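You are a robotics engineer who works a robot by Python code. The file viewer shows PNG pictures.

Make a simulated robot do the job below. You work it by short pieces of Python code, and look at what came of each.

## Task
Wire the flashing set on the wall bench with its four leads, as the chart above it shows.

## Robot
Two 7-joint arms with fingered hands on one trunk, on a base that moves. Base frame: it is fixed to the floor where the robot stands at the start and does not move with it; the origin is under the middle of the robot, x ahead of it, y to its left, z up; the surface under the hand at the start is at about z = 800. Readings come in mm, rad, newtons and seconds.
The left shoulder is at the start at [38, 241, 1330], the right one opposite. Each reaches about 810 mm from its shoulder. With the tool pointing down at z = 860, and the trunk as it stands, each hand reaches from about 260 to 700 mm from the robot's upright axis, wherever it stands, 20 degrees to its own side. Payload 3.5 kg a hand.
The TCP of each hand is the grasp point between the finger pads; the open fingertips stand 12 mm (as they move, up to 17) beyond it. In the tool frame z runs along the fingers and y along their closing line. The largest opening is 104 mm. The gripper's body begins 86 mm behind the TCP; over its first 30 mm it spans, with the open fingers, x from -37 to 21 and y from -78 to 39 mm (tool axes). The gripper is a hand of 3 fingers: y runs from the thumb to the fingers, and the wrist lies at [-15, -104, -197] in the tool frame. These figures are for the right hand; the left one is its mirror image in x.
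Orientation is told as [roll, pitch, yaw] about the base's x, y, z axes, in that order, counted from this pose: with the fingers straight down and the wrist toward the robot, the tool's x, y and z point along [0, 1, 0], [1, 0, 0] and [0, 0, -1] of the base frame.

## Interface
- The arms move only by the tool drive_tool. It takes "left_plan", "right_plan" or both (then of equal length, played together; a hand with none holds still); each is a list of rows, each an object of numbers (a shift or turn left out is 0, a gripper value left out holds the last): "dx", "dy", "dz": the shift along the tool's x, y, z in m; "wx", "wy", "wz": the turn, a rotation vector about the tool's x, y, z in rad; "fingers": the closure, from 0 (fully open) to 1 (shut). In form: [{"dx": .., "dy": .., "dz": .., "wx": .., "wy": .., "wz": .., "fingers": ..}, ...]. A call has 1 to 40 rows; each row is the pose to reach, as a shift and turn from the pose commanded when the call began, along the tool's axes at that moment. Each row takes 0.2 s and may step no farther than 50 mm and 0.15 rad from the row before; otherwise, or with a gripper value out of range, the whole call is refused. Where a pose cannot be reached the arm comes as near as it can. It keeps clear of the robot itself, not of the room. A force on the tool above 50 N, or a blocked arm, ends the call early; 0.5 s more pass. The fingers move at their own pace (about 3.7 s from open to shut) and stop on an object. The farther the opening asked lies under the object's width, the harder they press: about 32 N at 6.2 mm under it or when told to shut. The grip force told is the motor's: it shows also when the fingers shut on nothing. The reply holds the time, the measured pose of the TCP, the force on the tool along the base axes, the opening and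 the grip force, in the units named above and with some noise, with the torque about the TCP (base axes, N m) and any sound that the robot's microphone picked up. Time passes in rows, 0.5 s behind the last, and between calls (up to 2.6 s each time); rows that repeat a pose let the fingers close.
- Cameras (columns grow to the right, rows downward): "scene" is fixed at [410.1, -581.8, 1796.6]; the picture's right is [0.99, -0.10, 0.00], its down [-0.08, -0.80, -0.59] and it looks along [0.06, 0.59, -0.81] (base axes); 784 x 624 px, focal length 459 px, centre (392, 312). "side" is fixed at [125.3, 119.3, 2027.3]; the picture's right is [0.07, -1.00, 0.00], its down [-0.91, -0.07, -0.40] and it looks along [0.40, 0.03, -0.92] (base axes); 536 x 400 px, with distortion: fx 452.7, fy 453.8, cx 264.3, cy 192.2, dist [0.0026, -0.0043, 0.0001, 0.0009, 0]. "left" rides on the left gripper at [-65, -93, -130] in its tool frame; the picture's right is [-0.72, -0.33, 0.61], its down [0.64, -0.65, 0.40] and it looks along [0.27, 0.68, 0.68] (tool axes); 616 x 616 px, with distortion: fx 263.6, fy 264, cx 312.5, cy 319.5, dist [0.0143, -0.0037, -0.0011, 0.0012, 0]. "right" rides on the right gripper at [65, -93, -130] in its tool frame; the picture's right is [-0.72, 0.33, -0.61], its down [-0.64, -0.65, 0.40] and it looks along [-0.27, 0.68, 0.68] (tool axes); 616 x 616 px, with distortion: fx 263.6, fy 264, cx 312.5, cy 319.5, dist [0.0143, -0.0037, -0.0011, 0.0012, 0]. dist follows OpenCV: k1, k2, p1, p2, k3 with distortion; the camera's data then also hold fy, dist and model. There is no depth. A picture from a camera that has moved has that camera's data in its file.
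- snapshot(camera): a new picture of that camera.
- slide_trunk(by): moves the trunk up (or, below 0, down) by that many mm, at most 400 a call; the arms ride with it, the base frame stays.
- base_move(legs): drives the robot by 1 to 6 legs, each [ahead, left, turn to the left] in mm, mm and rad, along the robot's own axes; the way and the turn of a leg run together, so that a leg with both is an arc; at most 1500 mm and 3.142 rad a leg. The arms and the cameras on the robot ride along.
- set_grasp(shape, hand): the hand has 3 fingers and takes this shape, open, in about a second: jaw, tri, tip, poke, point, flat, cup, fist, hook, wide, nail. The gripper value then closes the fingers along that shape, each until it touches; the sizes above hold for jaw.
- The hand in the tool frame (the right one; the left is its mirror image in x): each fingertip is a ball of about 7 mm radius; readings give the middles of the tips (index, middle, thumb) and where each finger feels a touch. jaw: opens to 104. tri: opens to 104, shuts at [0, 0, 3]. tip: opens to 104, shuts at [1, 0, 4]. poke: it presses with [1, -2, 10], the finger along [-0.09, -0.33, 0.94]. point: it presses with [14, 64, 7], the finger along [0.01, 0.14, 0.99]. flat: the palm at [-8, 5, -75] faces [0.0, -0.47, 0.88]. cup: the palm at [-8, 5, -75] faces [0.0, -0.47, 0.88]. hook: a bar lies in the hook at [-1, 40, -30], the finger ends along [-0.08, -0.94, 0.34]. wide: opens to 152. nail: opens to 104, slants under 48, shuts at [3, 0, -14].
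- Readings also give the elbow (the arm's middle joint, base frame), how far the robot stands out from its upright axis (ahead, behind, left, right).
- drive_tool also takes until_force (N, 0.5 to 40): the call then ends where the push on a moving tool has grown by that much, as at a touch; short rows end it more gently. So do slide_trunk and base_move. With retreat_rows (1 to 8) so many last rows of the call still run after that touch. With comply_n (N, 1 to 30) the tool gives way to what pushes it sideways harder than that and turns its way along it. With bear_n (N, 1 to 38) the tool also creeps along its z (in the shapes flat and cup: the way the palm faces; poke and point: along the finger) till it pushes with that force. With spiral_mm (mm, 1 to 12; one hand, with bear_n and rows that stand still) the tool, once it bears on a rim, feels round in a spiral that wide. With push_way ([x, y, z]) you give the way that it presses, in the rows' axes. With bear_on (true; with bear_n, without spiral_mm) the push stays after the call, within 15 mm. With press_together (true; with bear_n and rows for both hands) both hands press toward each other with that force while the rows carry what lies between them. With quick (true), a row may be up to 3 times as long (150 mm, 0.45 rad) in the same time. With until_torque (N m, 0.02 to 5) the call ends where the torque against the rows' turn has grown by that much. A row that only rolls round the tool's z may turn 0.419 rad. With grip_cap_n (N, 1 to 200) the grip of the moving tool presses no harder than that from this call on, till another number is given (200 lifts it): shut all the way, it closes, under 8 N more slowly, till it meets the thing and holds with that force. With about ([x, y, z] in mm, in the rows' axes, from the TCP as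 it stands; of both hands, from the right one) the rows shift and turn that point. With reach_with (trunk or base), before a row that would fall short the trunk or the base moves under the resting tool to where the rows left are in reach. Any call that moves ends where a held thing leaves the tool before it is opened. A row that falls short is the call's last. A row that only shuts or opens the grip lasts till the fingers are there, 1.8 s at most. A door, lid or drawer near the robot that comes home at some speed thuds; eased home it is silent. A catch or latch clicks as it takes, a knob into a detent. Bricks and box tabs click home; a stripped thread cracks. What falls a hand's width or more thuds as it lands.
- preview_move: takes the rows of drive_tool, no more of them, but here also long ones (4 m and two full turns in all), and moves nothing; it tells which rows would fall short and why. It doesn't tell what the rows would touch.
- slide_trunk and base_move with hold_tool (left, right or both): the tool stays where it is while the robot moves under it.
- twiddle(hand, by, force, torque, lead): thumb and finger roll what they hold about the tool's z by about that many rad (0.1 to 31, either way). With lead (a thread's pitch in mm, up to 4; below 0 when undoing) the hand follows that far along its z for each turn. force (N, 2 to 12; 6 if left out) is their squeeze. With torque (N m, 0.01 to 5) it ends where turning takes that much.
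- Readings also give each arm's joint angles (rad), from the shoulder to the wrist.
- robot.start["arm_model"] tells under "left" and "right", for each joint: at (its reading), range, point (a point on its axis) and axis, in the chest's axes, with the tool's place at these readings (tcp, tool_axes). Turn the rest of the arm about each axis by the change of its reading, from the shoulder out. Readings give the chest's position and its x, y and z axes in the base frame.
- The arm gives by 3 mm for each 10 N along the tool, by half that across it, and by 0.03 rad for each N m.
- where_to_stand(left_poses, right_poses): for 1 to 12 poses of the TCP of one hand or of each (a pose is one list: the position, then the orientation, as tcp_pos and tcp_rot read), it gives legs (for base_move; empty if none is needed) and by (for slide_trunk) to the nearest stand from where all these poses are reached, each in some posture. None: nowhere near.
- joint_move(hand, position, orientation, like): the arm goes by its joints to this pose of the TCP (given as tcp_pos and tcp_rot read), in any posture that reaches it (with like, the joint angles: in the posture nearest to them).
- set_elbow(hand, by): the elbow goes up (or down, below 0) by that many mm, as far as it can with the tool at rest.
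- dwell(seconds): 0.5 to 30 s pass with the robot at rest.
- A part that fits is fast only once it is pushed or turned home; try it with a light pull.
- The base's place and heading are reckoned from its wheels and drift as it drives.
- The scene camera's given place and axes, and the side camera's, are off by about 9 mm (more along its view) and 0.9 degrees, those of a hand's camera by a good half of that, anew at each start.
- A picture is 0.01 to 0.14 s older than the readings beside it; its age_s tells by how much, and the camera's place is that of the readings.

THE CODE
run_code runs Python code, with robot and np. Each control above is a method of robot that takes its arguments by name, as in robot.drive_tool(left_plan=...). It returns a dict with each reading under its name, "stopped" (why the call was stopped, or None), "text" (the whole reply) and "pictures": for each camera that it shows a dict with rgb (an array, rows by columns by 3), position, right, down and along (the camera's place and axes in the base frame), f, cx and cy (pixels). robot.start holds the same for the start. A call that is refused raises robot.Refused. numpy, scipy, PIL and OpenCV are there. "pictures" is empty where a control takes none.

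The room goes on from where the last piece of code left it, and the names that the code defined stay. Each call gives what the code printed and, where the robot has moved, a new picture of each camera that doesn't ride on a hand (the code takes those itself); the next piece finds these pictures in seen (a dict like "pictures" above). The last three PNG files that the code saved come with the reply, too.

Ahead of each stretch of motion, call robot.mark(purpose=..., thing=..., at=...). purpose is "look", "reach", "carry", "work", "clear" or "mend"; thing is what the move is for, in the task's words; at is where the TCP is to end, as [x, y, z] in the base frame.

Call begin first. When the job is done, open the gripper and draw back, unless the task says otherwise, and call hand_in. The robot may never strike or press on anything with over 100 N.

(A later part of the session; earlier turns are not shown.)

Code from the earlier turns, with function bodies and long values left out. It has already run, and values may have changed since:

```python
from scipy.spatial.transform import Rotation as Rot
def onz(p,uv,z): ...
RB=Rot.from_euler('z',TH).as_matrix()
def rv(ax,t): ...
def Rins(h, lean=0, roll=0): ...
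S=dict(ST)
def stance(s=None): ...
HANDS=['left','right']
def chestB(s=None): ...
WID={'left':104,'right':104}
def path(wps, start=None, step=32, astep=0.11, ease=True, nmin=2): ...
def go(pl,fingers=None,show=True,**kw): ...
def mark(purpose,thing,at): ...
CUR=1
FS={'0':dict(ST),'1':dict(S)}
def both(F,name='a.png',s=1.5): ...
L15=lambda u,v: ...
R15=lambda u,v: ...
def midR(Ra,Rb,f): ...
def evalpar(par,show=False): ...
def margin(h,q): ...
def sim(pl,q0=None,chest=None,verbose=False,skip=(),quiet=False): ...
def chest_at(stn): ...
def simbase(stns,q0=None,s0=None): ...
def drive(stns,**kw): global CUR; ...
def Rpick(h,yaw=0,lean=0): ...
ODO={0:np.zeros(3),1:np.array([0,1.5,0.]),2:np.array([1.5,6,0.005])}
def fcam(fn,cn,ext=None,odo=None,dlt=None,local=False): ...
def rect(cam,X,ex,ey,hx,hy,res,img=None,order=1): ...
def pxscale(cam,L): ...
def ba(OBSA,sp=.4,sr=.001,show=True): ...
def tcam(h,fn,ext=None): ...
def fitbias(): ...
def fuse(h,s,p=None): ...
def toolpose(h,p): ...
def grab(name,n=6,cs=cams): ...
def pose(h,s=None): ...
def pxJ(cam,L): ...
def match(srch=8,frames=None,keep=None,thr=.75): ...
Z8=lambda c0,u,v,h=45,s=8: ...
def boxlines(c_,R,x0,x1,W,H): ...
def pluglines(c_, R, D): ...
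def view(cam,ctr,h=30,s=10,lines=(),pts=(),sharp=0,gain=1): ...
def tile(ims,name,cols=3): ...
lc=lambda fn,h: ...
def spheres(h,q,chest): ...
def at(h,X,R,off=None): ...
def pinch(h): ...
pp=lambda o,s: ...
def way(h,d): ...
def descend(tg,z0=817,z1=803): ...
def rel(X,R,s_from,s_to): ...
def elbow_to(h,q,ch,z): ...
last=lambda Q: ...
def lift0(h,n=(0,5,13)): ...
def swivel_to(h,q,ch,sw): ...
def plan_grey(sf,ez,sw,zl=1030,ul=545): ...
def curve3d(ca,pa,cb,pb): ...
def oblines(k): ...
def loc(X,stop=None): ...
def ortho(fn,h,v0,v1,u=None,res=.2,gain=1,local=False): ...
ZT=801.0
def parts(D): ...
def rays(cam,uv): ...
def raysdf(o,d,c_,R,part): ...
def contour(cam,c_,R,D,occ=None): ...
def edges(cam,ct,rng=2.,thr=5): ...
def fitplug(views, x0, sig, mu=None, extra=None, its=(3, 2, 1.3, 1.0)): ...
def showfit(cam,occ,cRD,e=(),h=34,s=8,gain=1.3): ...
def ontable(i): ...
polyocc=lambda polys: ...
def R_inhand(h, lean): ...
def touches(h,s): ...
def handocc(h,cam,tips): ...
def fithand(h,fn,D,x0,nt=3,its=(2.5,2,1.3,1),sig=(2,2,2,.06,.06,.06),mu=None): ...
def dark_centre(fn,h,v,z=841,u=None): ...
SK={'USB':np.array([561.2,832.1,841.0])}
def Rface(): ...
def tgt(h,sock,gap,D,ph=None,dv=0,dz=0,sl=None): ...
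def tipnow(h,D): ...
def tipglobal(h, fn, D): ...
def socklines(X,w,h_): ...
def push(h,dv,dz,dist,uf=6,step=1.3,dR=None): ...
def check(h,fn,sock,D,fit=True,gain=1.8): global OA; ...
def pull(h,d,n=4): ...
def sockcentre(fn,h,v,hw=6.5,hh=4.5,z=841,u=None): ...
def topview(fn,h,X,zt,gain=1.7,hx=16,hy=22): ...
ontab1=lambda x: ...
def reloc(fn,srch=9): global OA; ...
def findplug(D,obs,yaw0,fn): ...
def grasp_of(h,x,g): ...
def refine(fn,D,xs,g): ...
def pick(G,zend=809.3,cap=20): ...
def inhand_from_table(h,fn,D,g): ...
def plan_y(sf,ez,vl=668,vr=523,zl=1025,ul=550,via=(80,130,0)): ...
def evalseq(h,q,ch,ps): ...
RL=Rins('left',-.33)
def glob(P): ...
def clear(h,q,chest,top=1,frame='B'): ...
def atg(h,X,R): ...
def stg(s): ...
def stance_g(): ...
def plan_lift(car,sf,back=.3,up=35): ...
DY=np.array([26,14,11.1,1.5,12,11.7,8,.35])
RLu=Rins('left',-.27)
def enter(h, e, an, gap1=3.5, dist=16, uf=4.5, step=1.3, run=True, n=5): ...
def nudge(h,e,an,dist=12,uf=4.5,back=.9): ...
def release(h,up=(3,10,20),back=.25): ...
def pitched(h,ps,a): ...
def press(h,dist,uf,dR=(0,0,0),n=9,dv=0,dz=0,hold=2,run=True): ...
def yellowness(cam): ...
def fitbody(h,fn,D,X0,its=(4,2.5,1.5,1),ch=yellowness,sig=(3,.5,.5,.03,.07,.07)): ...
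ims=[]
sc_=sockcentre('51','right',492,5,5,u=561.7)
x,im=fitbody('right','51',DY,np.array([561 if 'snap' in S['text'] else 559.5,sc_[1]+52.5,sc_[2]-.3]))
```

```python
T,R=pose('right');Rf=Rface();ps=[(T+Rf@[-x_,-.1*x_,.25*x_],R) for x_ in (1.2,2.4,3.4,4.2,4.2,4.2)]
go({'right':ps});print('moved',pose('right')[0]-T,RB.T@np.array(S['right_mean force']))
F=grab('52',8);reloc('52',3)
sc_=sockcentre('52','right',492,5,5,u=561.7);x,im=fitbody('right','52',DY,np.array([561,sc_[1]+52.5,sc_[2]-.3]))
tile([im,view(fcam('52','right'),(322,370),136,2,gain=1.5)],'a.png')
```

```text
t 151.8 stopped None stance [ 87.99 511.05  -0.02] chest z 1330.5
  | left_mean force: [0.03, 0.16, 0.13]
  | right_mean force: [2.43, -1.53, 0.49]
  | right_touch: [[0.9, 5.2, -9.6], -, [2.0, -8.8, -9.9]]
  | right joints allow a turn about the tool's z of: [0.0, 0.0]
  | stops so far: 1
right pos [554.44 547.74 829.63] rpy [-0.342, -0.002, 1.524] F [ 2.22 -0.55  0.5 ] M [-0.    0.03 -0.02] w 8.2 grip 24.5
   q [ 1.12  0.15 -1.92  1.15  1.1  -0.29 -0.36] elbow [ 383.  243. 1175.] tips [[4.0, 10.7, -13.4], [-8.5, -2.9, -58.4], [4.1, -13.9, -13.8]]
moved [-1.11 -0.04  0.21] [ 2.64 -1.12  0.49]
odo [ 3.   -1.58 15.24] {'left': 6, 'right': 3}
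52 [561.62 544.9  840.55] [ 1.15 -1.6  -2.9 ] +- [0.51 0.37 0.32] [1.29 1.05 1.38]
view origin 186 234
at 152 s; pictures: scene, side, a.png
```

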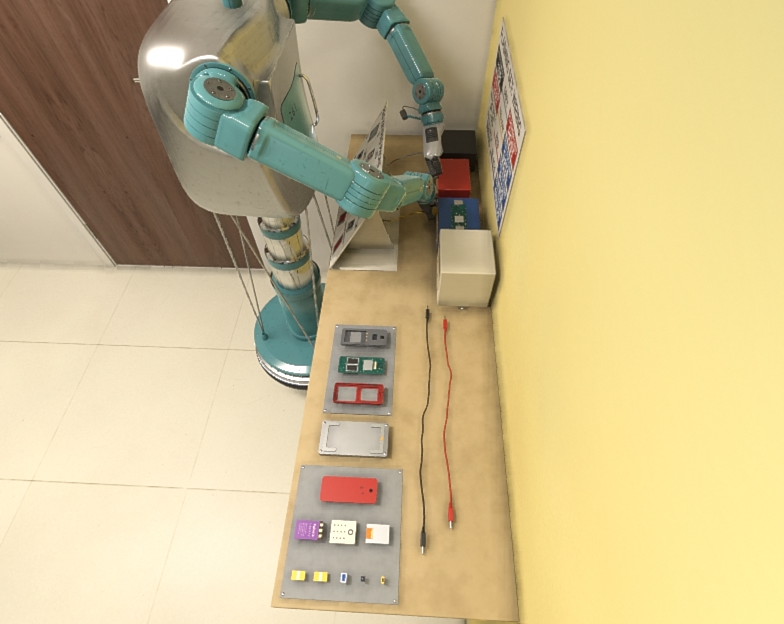

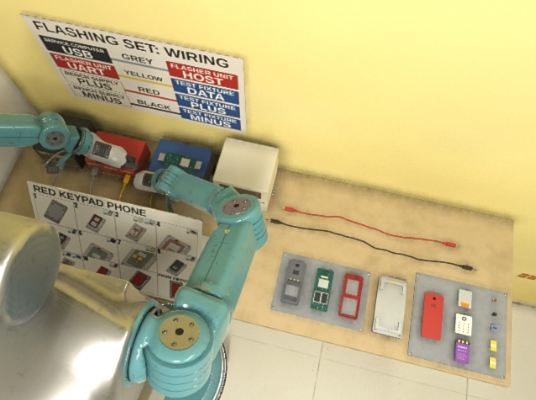

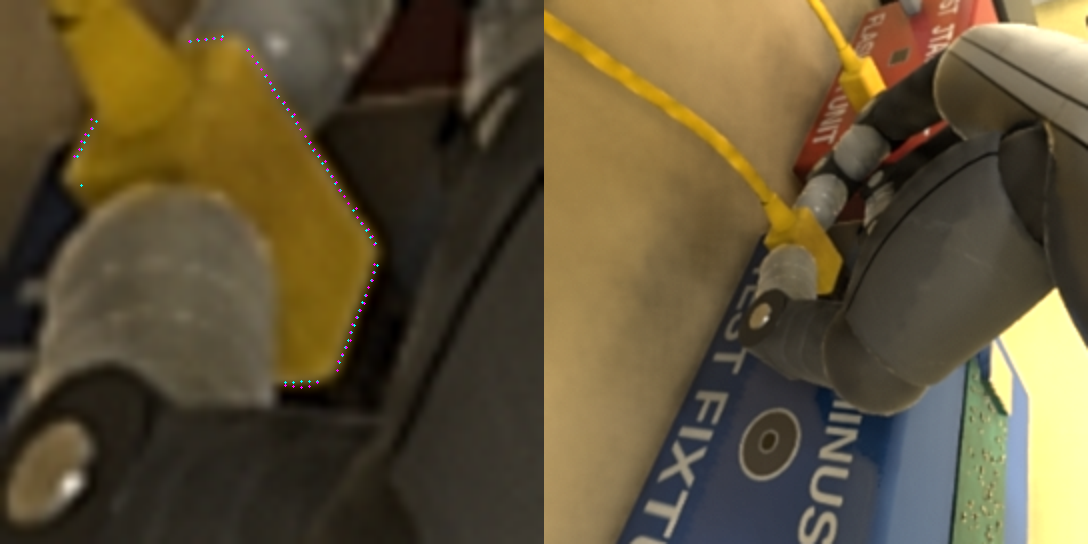

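```python
WID['right']=22
f0={'right':release('right'),'left':[pose('left')]*6}
p2=path({'left':[atg('left',[556,625,940],RLu),atg('left',[558,595,1005],RLu)],
         'right':[atg('right',[546,522,900],Rins('right',-.3)),atg('right',[558,440,1005],Rins('right',-.27))]},start=last(f0),step=24)
pl={h:f0[h]+p2[h] for h in HANDS};q=last(sim(pl))
SP_=stg([72,-68,0]);simbase([SP_],q)
LEAN={'left':-.33,'right':-.45}
ch=chest_at(SP_);st={h:rel(*pl[h][-1],stance(),SP_) for h in HANDS}
hv={'left':atg('left',[582,154,830],Rpick('left',0,LEAN['left'])),'right':atg('right',[586,-292,830],Rpick('right',0,LEAN['right']))}
def down(st,hv): return path({h:[(st[h][0]*.15+hv[h][0]*.85+[0,0,35],midR(st[h][1],hv[h][1],.85)),hv[h]] for h in hv},start=st,step=28)
p3=down(st,hv);q=last(sim(p3,q,ch))
RLr=Rins('left',-.33,.1);RRr=Rins('right',-.45)
print((RLr@[15,-104,-197]),RL@[15,-104,-197])
for sf in ([88,400,0],[88,370,0],[88,340,0]):
    print(sf);sf=stg(sf)
    car={'left':atg('left',[557,442,1010],RLr),'right':atg('right',[557,295,1010],RRr)}
    now={h:rel(*car[h],sf,SP_) for h in HANDS}
    p4=path({h:[(hv[h][0]*.8+now[h][0]*.2+[0,0,35],midR(hv[h][1],now[h][1],.2)),now[h]] for h in HANDS},start=hv,step=25,astep=.1);q2=last(sim(p4,q,ch))
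    c2=chest_at(sf)
    p5=path({'left':[atg('left',[555,442,960],RLr),atg('left',[525,442,895],Rins('left',-.27,.1)),atg('left',[521,442,844],RLr),atg('left',[541,442,844],RLr)],'right':[atg('right',[512,297,965],RRr),atg('right',[512,300,895],RRr)]+[atg('right',[512,300,860],RRr)]*2},start=car,step=22);sim(p5,q2,c2)
```

```text
left 16 rows, unreached 0 margin (0.62, 3, 13) dq 0.05 end q [ 1.54  0.68 -1.94  1.7   1.68 -0.49 -0.76] elbow [ 386.  911. 1299.] [(23.0, 'lwall', 'elbow', 9), (25.4, 'card', 'cam', 10), (48.0, 'red', 'tip', 0), (54.1, 'blue', 'dip', 0)]
right 16 rows, unreached 0 margin (0.55, 2, 0) dq 0.13 end q [ 1.5   0.58 -1.89  1.66  1.58 -0.52 -0.65] elbow [ 382.  120. 1289.] [(1.1, 'blue', 'mid2', 0), (9.0, 'card', 'fore', 0), (17.1, 'gus', 'cam', 3), (18.8, 'red', 'fing', 0)]
arm-arm 19
base path {'left': (29.4, 'lwall', 'elbow', 0, np.float64(0.0)), 'right': (48.6, 'card', 'cam', 0, np.float64(0.0))}
left 17 rows, unreached 0 margin (0.52, 3, 2) dq 0.28 end q [ 0.97  0.52 -1.68  1.34  0.24 -1.08  1.3 ] elbow [ 327.  298. 1159.] [(22.8, 'table', 'ttip', 16), (54.6, 'psu', 'mid', 16), (58.4, 'card', 'fore', 15), (67.8, 'wall', 'fing', 16)]
right 17 rows, unreached 0 margin (0.62, 3, 2) dq 0.26 end q [ 0.97  0.43 -1.69  1.26  0.21 -1.17  1.25] elbow [ 322. -408. 1153.] [(22.9, 'table', 'ttip', 16), (64.2, 'wall', 'fing', 16), (314.0, 'psu', 'fing', 0), (439.5, 'card', 'fing', 0)]
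arm-arm 54
[-49.65  84.39 200.66] [-49.65 104.   191.23]
[88, 400, 0]
left 18 rows, unreached 0 margin (0.57, 3, 17) dq 0.16 end q [ 1.61  0.5  -1.99  1.71  1.35 -0.53 -0.36] elbow [ 387.  293. 1314.] [(31.4, 'table', 'tip', 0), (58.7, 'psu', 'mid', 0), (59.3, 'card', 'fore', 0), (69.0, 'wall', 'fing', 0)]
right 18 rows, unreached 0 margin (0.33, 3, 17) dq 0.13 end q [ 1.73  0.66 -2.24  1.84  1.09 -0.23 -0.18] elbow [ 350. -474. 1341.] [(31.5, 'table', 'ttip', 0), (65.6, 'wall', 'fing', 0), (355.0, 'psu', 'fing', 17), (476.1, 'card', 'fing', 17)]
arm-arm 37
left 12 rows, unreached 0 margin (0.47, 3, 11) dq 0.1 end q [ 1.26  0.34 -2.1   1.35  1.12 -0.27 -0.33] elbow [ 401.  718. 1213.] [(5.6, 'blue', 'mid', 11), (7.4, 'card', 'fore', 9), (24.0, 'psu', 'fing', 4), (35.0, 'table', 'tip', 9)]
right 12 rows, unreached 0 margin (0.38, 3, 0) dq 0.12 end q [ 1.14  0.65 -1.95  1.63  0.54 -0.24 -0.04] elbow [ 342.    0. 1201.] [(36.6, 'psu', 'mid', 5), (52.9, 'table', 'ttip', 9), (78.1, 'blue', 'fing', 9), (79.3, 'card', 'palm', 3)]
arm-arm 35
[88, 370, 0]
left 18 rows, unreached 0 margin (0.53, 3, 17) dq 0.17 end q [ 1.63  0.57 -2.03  1.75  1.4  -0.5  -0.44] elbow [ 377.  315. 1320.] [(31.6, 'table', 'tip', 0), (58.2, 'psu', 'mid', 0), (59.0, 'card', 'fore', 0), (69.0, 'wall', 'fing', 0)]
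right 18 rows, unreached 0 margin (0.41, 3, 17) dq 0.12 end q [ 1.68  0.6  -2.16  1.82  1.   -0.29 -0.09] elbow [ 360. -458. 1329.] [(31.6, 'table', 'ttip', 0), (65.7, 'wall', 'fing', 0), (326.0, 'psu', 'fing', 17), (447.2, 'card', 'fing', 17)]
arm-arm 37
left 12 rows, unreached 0 margin (0.44, 3, 11) dq 0.1 end q [ 1.28  0.41 -2.12  1.39  1.18 -0.24 -0.41] elbow [ 396.  709. 1220.] [(5.6, 'blue', 'mid', 11), (6.3, 'card', 'fore', 9), (24.0, 'psu', 'fing', 4), (35.0, 'table', 'tip', 9)]
right 12 rows, unreached 0 margin (0.44, 3, 0) dq 0.11 end q [ 1.13  0.57 -1.94  1.61  0.47 -0.29  0.05] elbow [ 352.  -10. 1195.] [(36.6, 'psu', 'mid', 5), (52.9, 'table', 'ttip', 9), (78.1, 'blue', 'fing', 9), (79.3, 'card', 'palm', 3)]
arm-arm 35
[88, 340, 0]
left 18 rows, unreached 0 margin (0.5, 3, 16) dq 0.19 end q [ 1.66  0.65 -2.07  1.77  1.48 -0.48 -0.55] elbow [ 366.  335. 1326.] [(31.4, 'table', 'tip', 0), (57.5, 'psu', 'mid', 0), (58.6, 'card', 'fore', 0), (69.0, 'wall', 'fing', 0)]
right 18 rows, unreached 0 margin (0.46, 3, 17) dq 0.11 end q [ 1.64  0.53 -2.1   1.8   0.95 -0.35 -0.01] elbow [ 371. -438. 1320.] [(31.4, 'table', 'ttip', 0), (65.6, 'wall', 'fing', 0), (297.3, 'psu', 'fing', 17), (418.4, 'card', 'fing', 17)]
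arm-arm 37
left 12 rows, unreached 0 margin (0.42, 3, 11) dq 0.12 end q [ 1.29  0.48 -2.14  1.41  1.31 -0.21 -0.57] elbow [ 390.  700. 1225.] [(4.7, 'card', 'fore', 9), (5.6, 'blue', 'mid', 11), (24.0, 'psu', 'fing', 4), (35.0, 'table', 'tip', 9)]
right 12 rows, unreached 0 margin (0.49, 3, 0) dq 0.1 end q [ 1.13  0.49 -1.94  1.58  0.44 -0.33  0.12] elbow [ 361.  -17. 1189.] [(36.6, 'psu', 'mid', 5), (52.9, 'table', 'ttip', 9), (78.1, 'blue', 'fing', 9), (79.3, 'card', 'palm', 3)]
arm-arm 35
at 152 s; pictures: none, as the robot has not moved
```

```python
f0={'right':release('right'),'left':[pose('left')]*3+lift0('left',(3,10,20))}
p2=path({'left':[atg('left',[558,618,980],RLu),atg('left',[558,595,1005],RLu)],
         'right':[atg('right',[546,515,905],Rins('right',-.3)),atg('right',[558,440,1005],Rins('right',-.27))]},start=last(f0),step=24)
pl={h:f0[h]+p2[h] for h in HANDS};sim(pl)
mark('clear','yellow lead plug in fixture DATA',pl['right'][-1][0])
go(pl,{'right':.79,'left':None})
F=grab('53',8);reloc('53',4);both(F)
tile([ortho('53','left',480,780,res=.2,gain=1.8),ortho('53','right',380,680,res=.2,gain=1.8)],'b.png',1)
```

```text
left 16 rows, unreached 0 margin (0.63, 3, 0) dq 0.03 end q [ 1.54  0.68 -1.94  1.7   1.68 -0.49 -0.76] elbow [ 386.  911. 1299.] [(18.3, 'lwall', 'elbow', 6), (20.1, 'card', 'cam', 5), (48.0, 'red', 'tip', 0), (54.1, 'blue', 'dip', 0)]
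right 16 rows, unreached 0 margin (0.55, 2, 0) dq 0.12 end q [ 1.5   0.58 -1.89  1.66  1.58 -0.52 -0.65] elbow [ 382.  120. 1289.] [(1.1, 'blue', 'mid2', 0), (9.0, 'card', 'fore', 0), (17.1, 'gus', 'cam', 3), (18.8, 'red', 'fing', 0)]
arm-arm 33
t 156.2 stopped None stance [ 87.99 511.05  -0.02] chest z 1331.2
  | left joints allow a turn about the tool's z of: [2.793, 0.0]
  | right joints allow a turn about the tool's z of: [0.0, -2.618]
  | stops so far: 1
left pos [567.06 595.61 991.28] rpy [0.272, 0.004, -1.59] F [ 0.17  0.23 -0.1 ] M [-0.01  0.02  0.  ] w 23.0 grip 0.1
   q [ 1.54  0.68 -1.94  1.7   1.67 -0.49 -0.76] elbow [ 388.  910. 1300.] tips [[-2.3, 18.8, -12.5], [9.0, -3.3, -47.4], [-0.9, -19.9, -14.7]]
right pos [564.55 440.27 992.78] rpy [-0.271, 0.0, 1.558] F [-0.28 -0.75  0.1 ] M [-0.01 -0.03 -0.03] w 22.3 grip 0.2
   q [ 1.49  0.59 -1.86  1.67  1.56 -0.54 -0.65] elbow [ 385.  117. 1286.] tips [[3.0, 17.5, -14.4], [-9.3, -4.0, -47.1], [2.6, -18.5, -15.2]]
odo [ 2.93 -1.62 15.34] {'left': 13, 'right': 19}
at 156 s; pictures: scene, side, a.png, b.png
```

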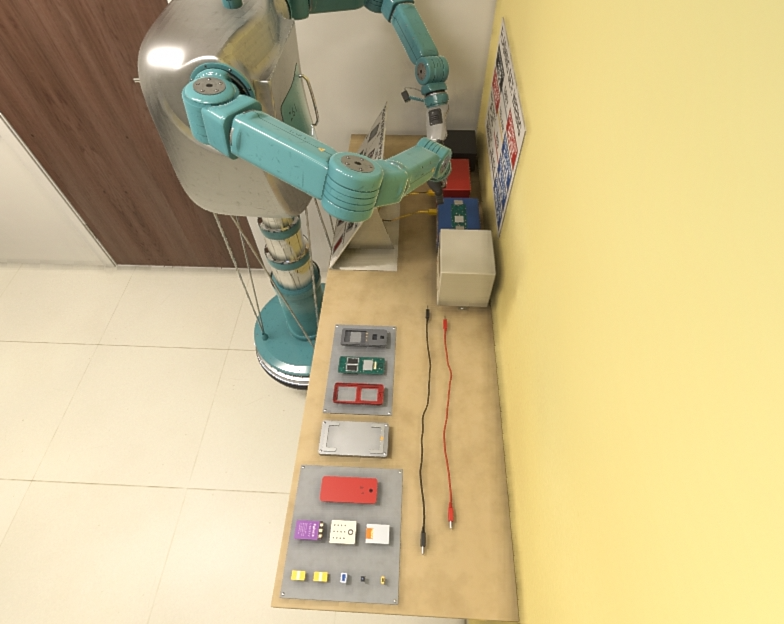

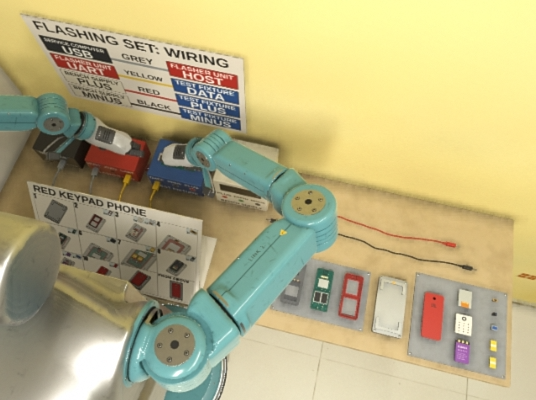

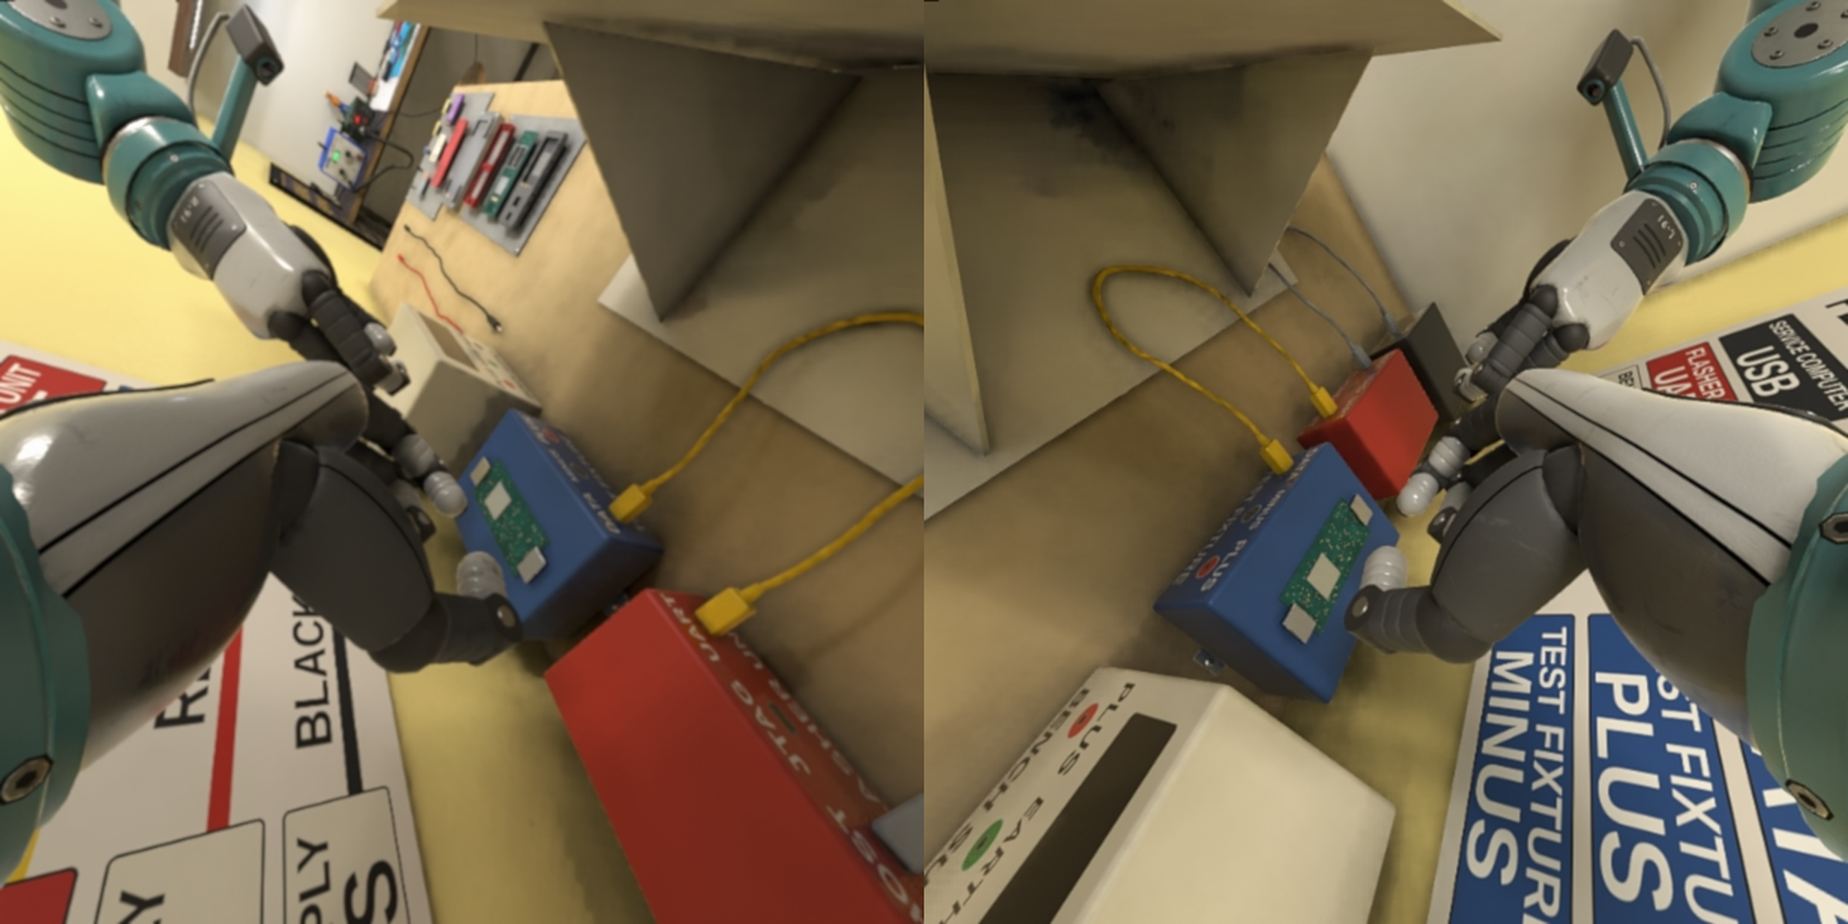

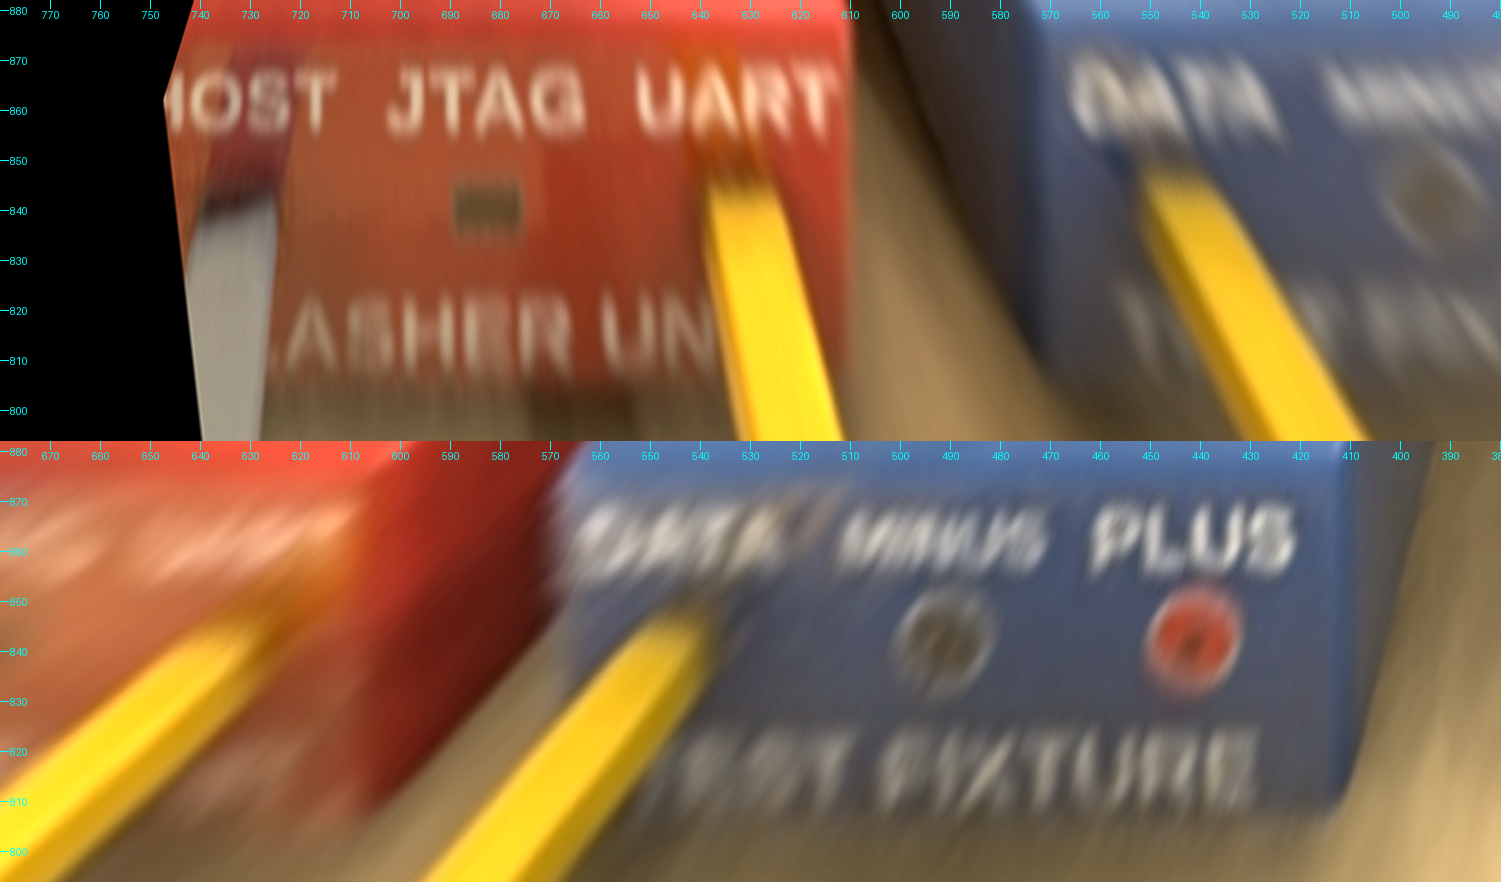

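```python
SP_=stg([76,-68,0]);simbase([SP_])
mark('reach','red lead',hv['left'][0])
drive([SP_])
F=grab('54',8);reloc('54');print(stance_g());both(F)
```

```text
base path {'left': (28.7, 'lwall', 'elbow', 0, np.float64(0.0)), 'right': (50.0, 'card', 'cam', 0, np.float64(0.0))}
t 159.6 stopped None stance [ 65.92 -68.88  -0.02] chest z 1330.7
  | stops so far: 1
left pos [542.54  21.23 990.78] rpy [0.272, 0.002, -1.585] F [-0.53 -0.49 -0.2 ] M [-0.02 -0.01  0.  ] w 23.0 grip 0.0
   q [ 1.54  0.68 -1.94  1.7   1.67 -0.49 -0.76] elbow [ 361.  334. 1297.] tips [[-2.3, 18.8, -12.5], [9.0, -3.3, -47.4], [-0.9, -19.9, -14.7]]
right pos [ 540.06 -133.82  991.87] rpy [-0.27, 0.002, 1.563] F [0.53 0.49 0.  ] M [-0.01 -0.02  0.05] w 22.3 grip 0.1
   q [ 1.49  0.59 -1.86  1.67  1.56 -0.54 -0.65] elbow [ 358. -459. 1284.] tips [[3.0, 17.5, -14.4], [-9.3, -4.0, -47.1], [2.6, -18.5, -15.2]]
odo [ 6.84 12.08 18.93] {'left': 2, 'right': 9}
[ 77.92 -64.96  -0.  ]
at 160 s; pictures: scene, side, a.png
```

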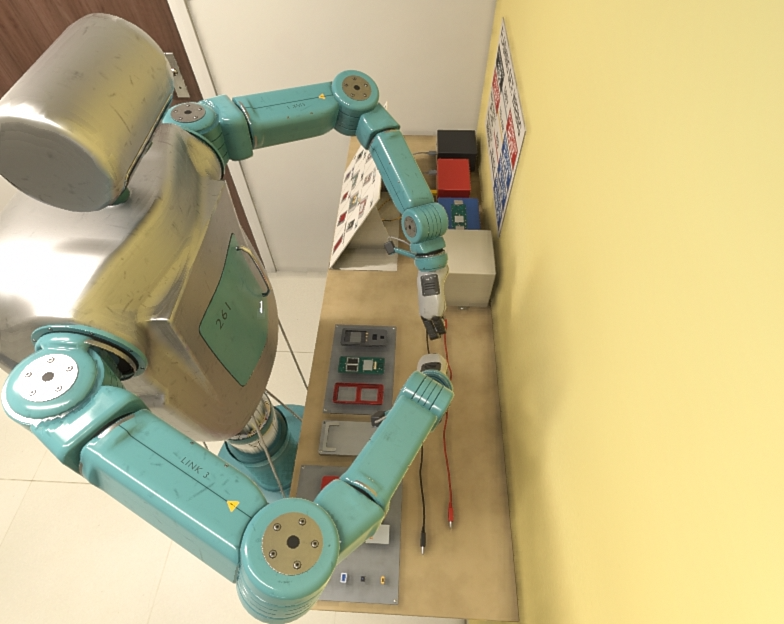

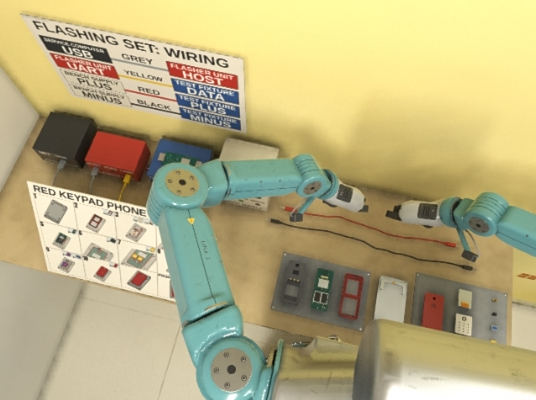

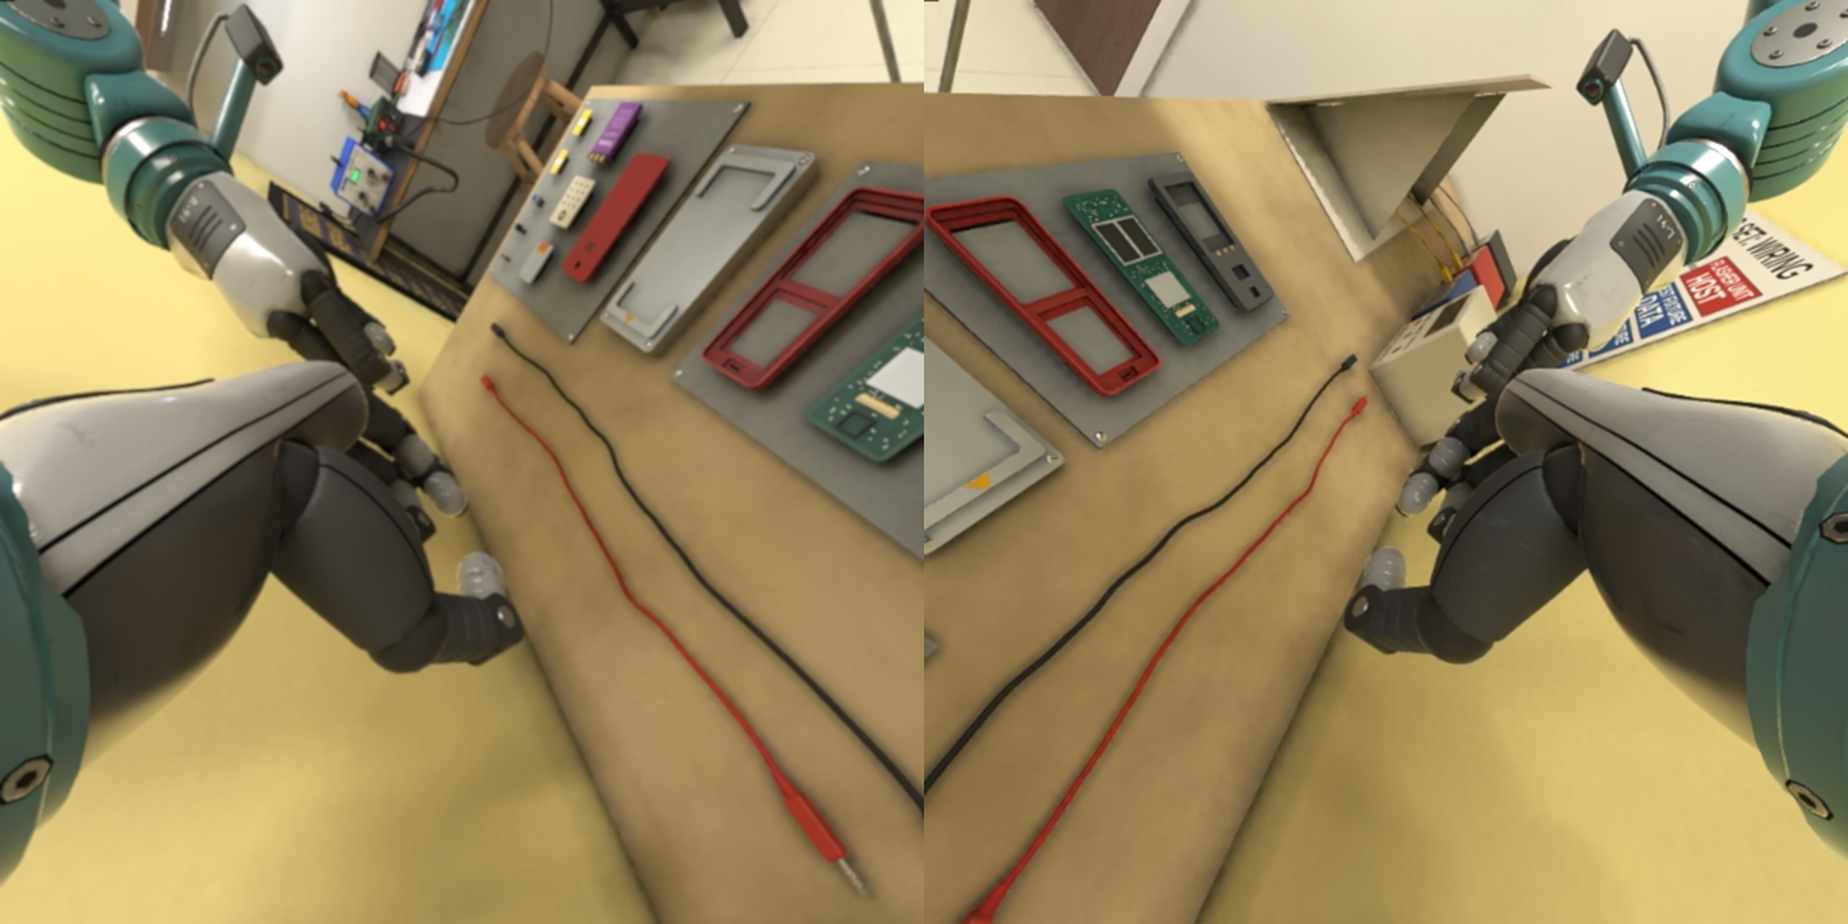

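```python
DB=np.array([26,10,10,1.5,16,4,4,1.9]);DCUR=DB
xa,i1=findplug(DB,{'left':L15(814,826),'right':R15(1360,405)},np.pi/2,'54')
xb35,i2=findplug(DB,{'left':L15(522,403),'right':R15(1017,805)},-np.pi/2,'35')
def carry_over(x,s0):
    o=ODO[s0];c0=np.array([500,200,0.]);X=rv([0,0,1],o[2])@(np.r_[x[:2],0]-c0)+c0+[o[0],o[1],0];return np.r_[loc(X)[:2],x[2]+o[2]-ODO[CUR][2]]
xb=carry_over(xb35,6);print(xb*[1,1,57.3])
xb2,i3=findplug(DB,{'left':L15(488,383)},xb[2],'54')
print('rear of B by right cam',onz(lc('54','right'),R15(982,915),808))
tile(i1+i2+i3,'a.png')
```

```text
[575.56 162.29  87.91] [0.12 0.25 0.01]
[ 577.21 -320.86  -86.91] [0.11 0.26 0.01]
[ 572.05 -324.9   -87.03]
[ 571.   -323.62  -87.9 ] [0.58 1.28 0.04]
rear of B by right cam [ 569.84 -300.28  808.  ]
at 160 s; pictures: a.png
```

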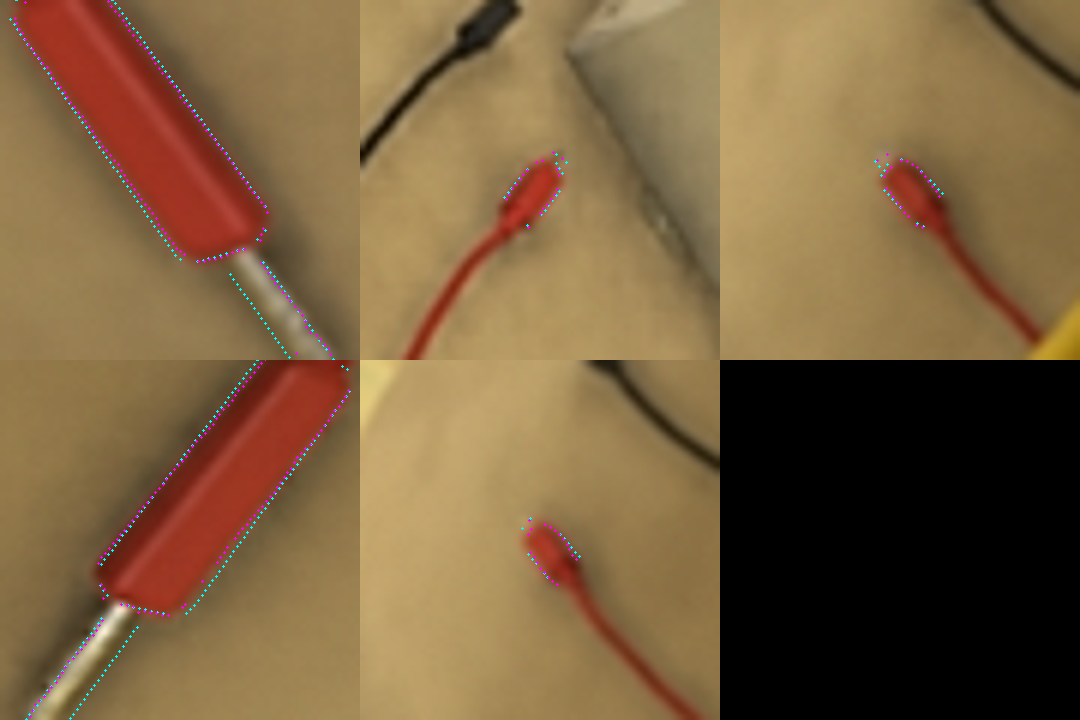

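```python
xb=np.array([571.5,-324.8,np.radians(-87.1)])
xs={'left':xa,'right':xb};GB=21.0
G={h:grasp_of(h,x,GB) for h,x in xs.items()}
hv={h:at(h,G[h][0]+[0,0,830],G[h][1]) for h in HANDS}
pl=down({h:pose(h) for h in HANDS},hv);sim(pl)
mark('reach','red lead',at('left',G['left'][0]+[0,0,809],G['left'][1])[0])
go(pl)
F=grab('55',10)
ims=[view(lc('55',h),np.r_[xs[h][:2],806],55,6,sharp=1,gain=1.3) for h in HANDS];tile(ims,'a.png')
```

```text
left 17 rows, unreached 0 margin (0.53, 3, 2) dq 0.28 end q [ 0.96  0.51 -1.67  1.35  0.23 -1.08  1.29] elbow [ 325.  291. 1157.] [(22.8, 'table', 'ttip', 16), (53.4, 'card', 'fore', 15), (53.9, 'psu', 'mid', 16), (67.2, 'wall', 'fing', 16)]
right 17 rows, unreached 0 margin (0.65, 3, 2) dq 0.24 end q [ 0.94  0.48 -1.67  1.31  0.17 -1.13  1.2 ] elbow [ 312. -428. 1152.] [(22.9, 'table', 'ttip', 16), (64.1, 'wall', 'fing', 16), (306.8, 'psu', 'fing', 0), (433.2, 'card', 'fing', 0)]
arm-arm 54
t 164.0 stopped None stance [ 68.06 -70.25  -0.02] chest z 1328.9
  | left joints allow a turn about the tool's z of: [0.873, -1.222]
  | right joints allow a turn about the tool's z of: [1.222, -1.571]
  | stops so far: 1
left pos [576.49 148.48 815.61] rpy [0.329, 0.002, -0.038] F [ 0.84  0.44 -0.1 ] M [ 0.   -0.01 -0.01] w 23.0 grip 0.0
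   q [ 0.94  0.52 -1.65  1.35  0.22 -1.08  1.27] elbow [ 325.  286. 1154.] tips [[-2.3, 18.8, -12.5], [9.0, -3.3, -47.4], [-0.9, -19.9, -14.7]]
right pos [ 571.9  -314.16  817.74] rpy [-0.449, -0.0, 0.05] F [ 0.08  0.11 -0.7 ] M [ 0.04 -0.01  0.03] w 22.3 grip 0.1
   q [ 0.92  0.49 -1.62  1.32  0.15 -1.14  1.17] elbow [ 310. -430. 1148.] tips [[3.0, 17.5, -14.4], [-9.3, -4.0, -47.1], [2.6, -18.5, -15.2]]
view origin 267 325
view origin 243 318
at 164 s; pictures: scene, side, a.png
```

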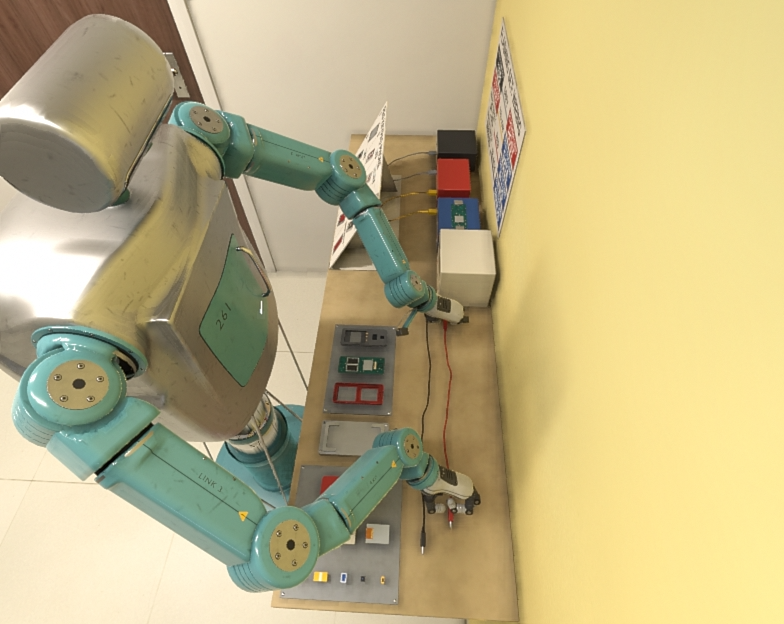

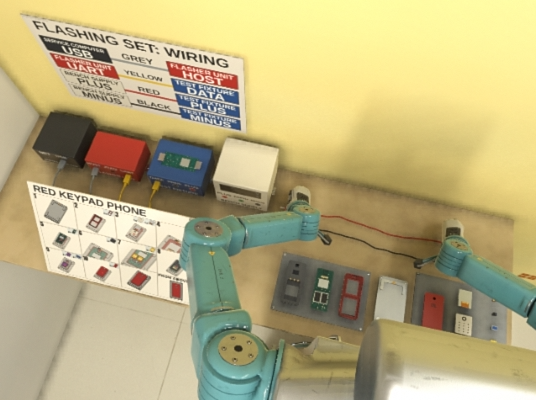

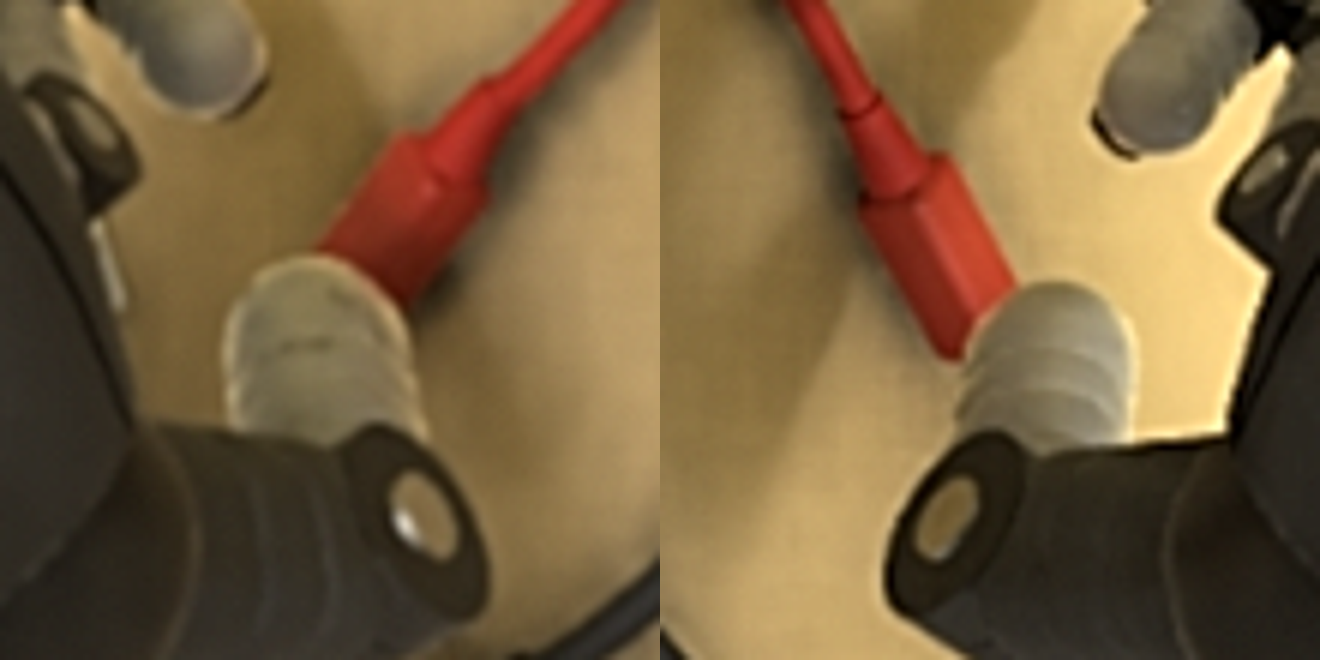

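```python
def redness(cam):
    q=dict(cam);im=cam['rgb'].astype(float);y_=np.clip(im[...,0]-1.25*im[...,1]+40,0,255);q['rgb']=np.repeat(y_[...,None],3,2);return q
def hocc(h,fn):
    tc=tcam(h,fn);oc0=handocc(h,tc,FS[fn][h+'_fingertips']);return lambda p,d:oc0(p,rays(tc,p))
def mkf(i): return lambda x:(np.array([x[3+3*i],x[4+3*i],ZT+x[2]/2]),rv([0,0,1],x[5+3*i]),np.array([x[0],x[1],x[2],1.4,.3,1,1,.1]))
vw=[(redness(lc('54','left')),None,mkf(0)),(redness(lc('35','right')),None,mkf(1)),(redness(lc('55','left')),hocc('left','55'),mkf(2)),(redness(lc('55','right')),hocc('right','55'),mkf(3))]
x,sd_,E=fitplug(vw,np.r_[26,9.3,9.3,xa,xb35,xa,xb],[1,1,1]+[2,2,.04]*4);print(x,sd_[:3])
tile([showfit(lc(fn,h),v_[1],v_[2](x),e_[3],45,5,1.2) for (fn,h),v_,e_ in zip((('54','left'),('35','right'),('55','left'),('55','right')),vw,E)]+
     [view(lc(fn,h),np.r_[xx[:2],805.5],45,5,pts=[np.r_[xx[:2],805.5]+k*np.array([np.cos(xx[2]),np.sin(xx[2]),0]) for k in (12,14,16,18)],sharp=1) for fn,h,xx in (('54','left',x[3:6]),('35','right',x[6:9]))],'a.png')
```

```text
[  25.58    9.46    9.29  575.34  162.41    1.56  576.48 -321.     -1.57  577.06  161.84    1.57  571.51 -325.13   -1.57] [0.37 0.18 0.24]
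view origin 513 526
view origin 1 509
at 164 s; pictures: a.png
```

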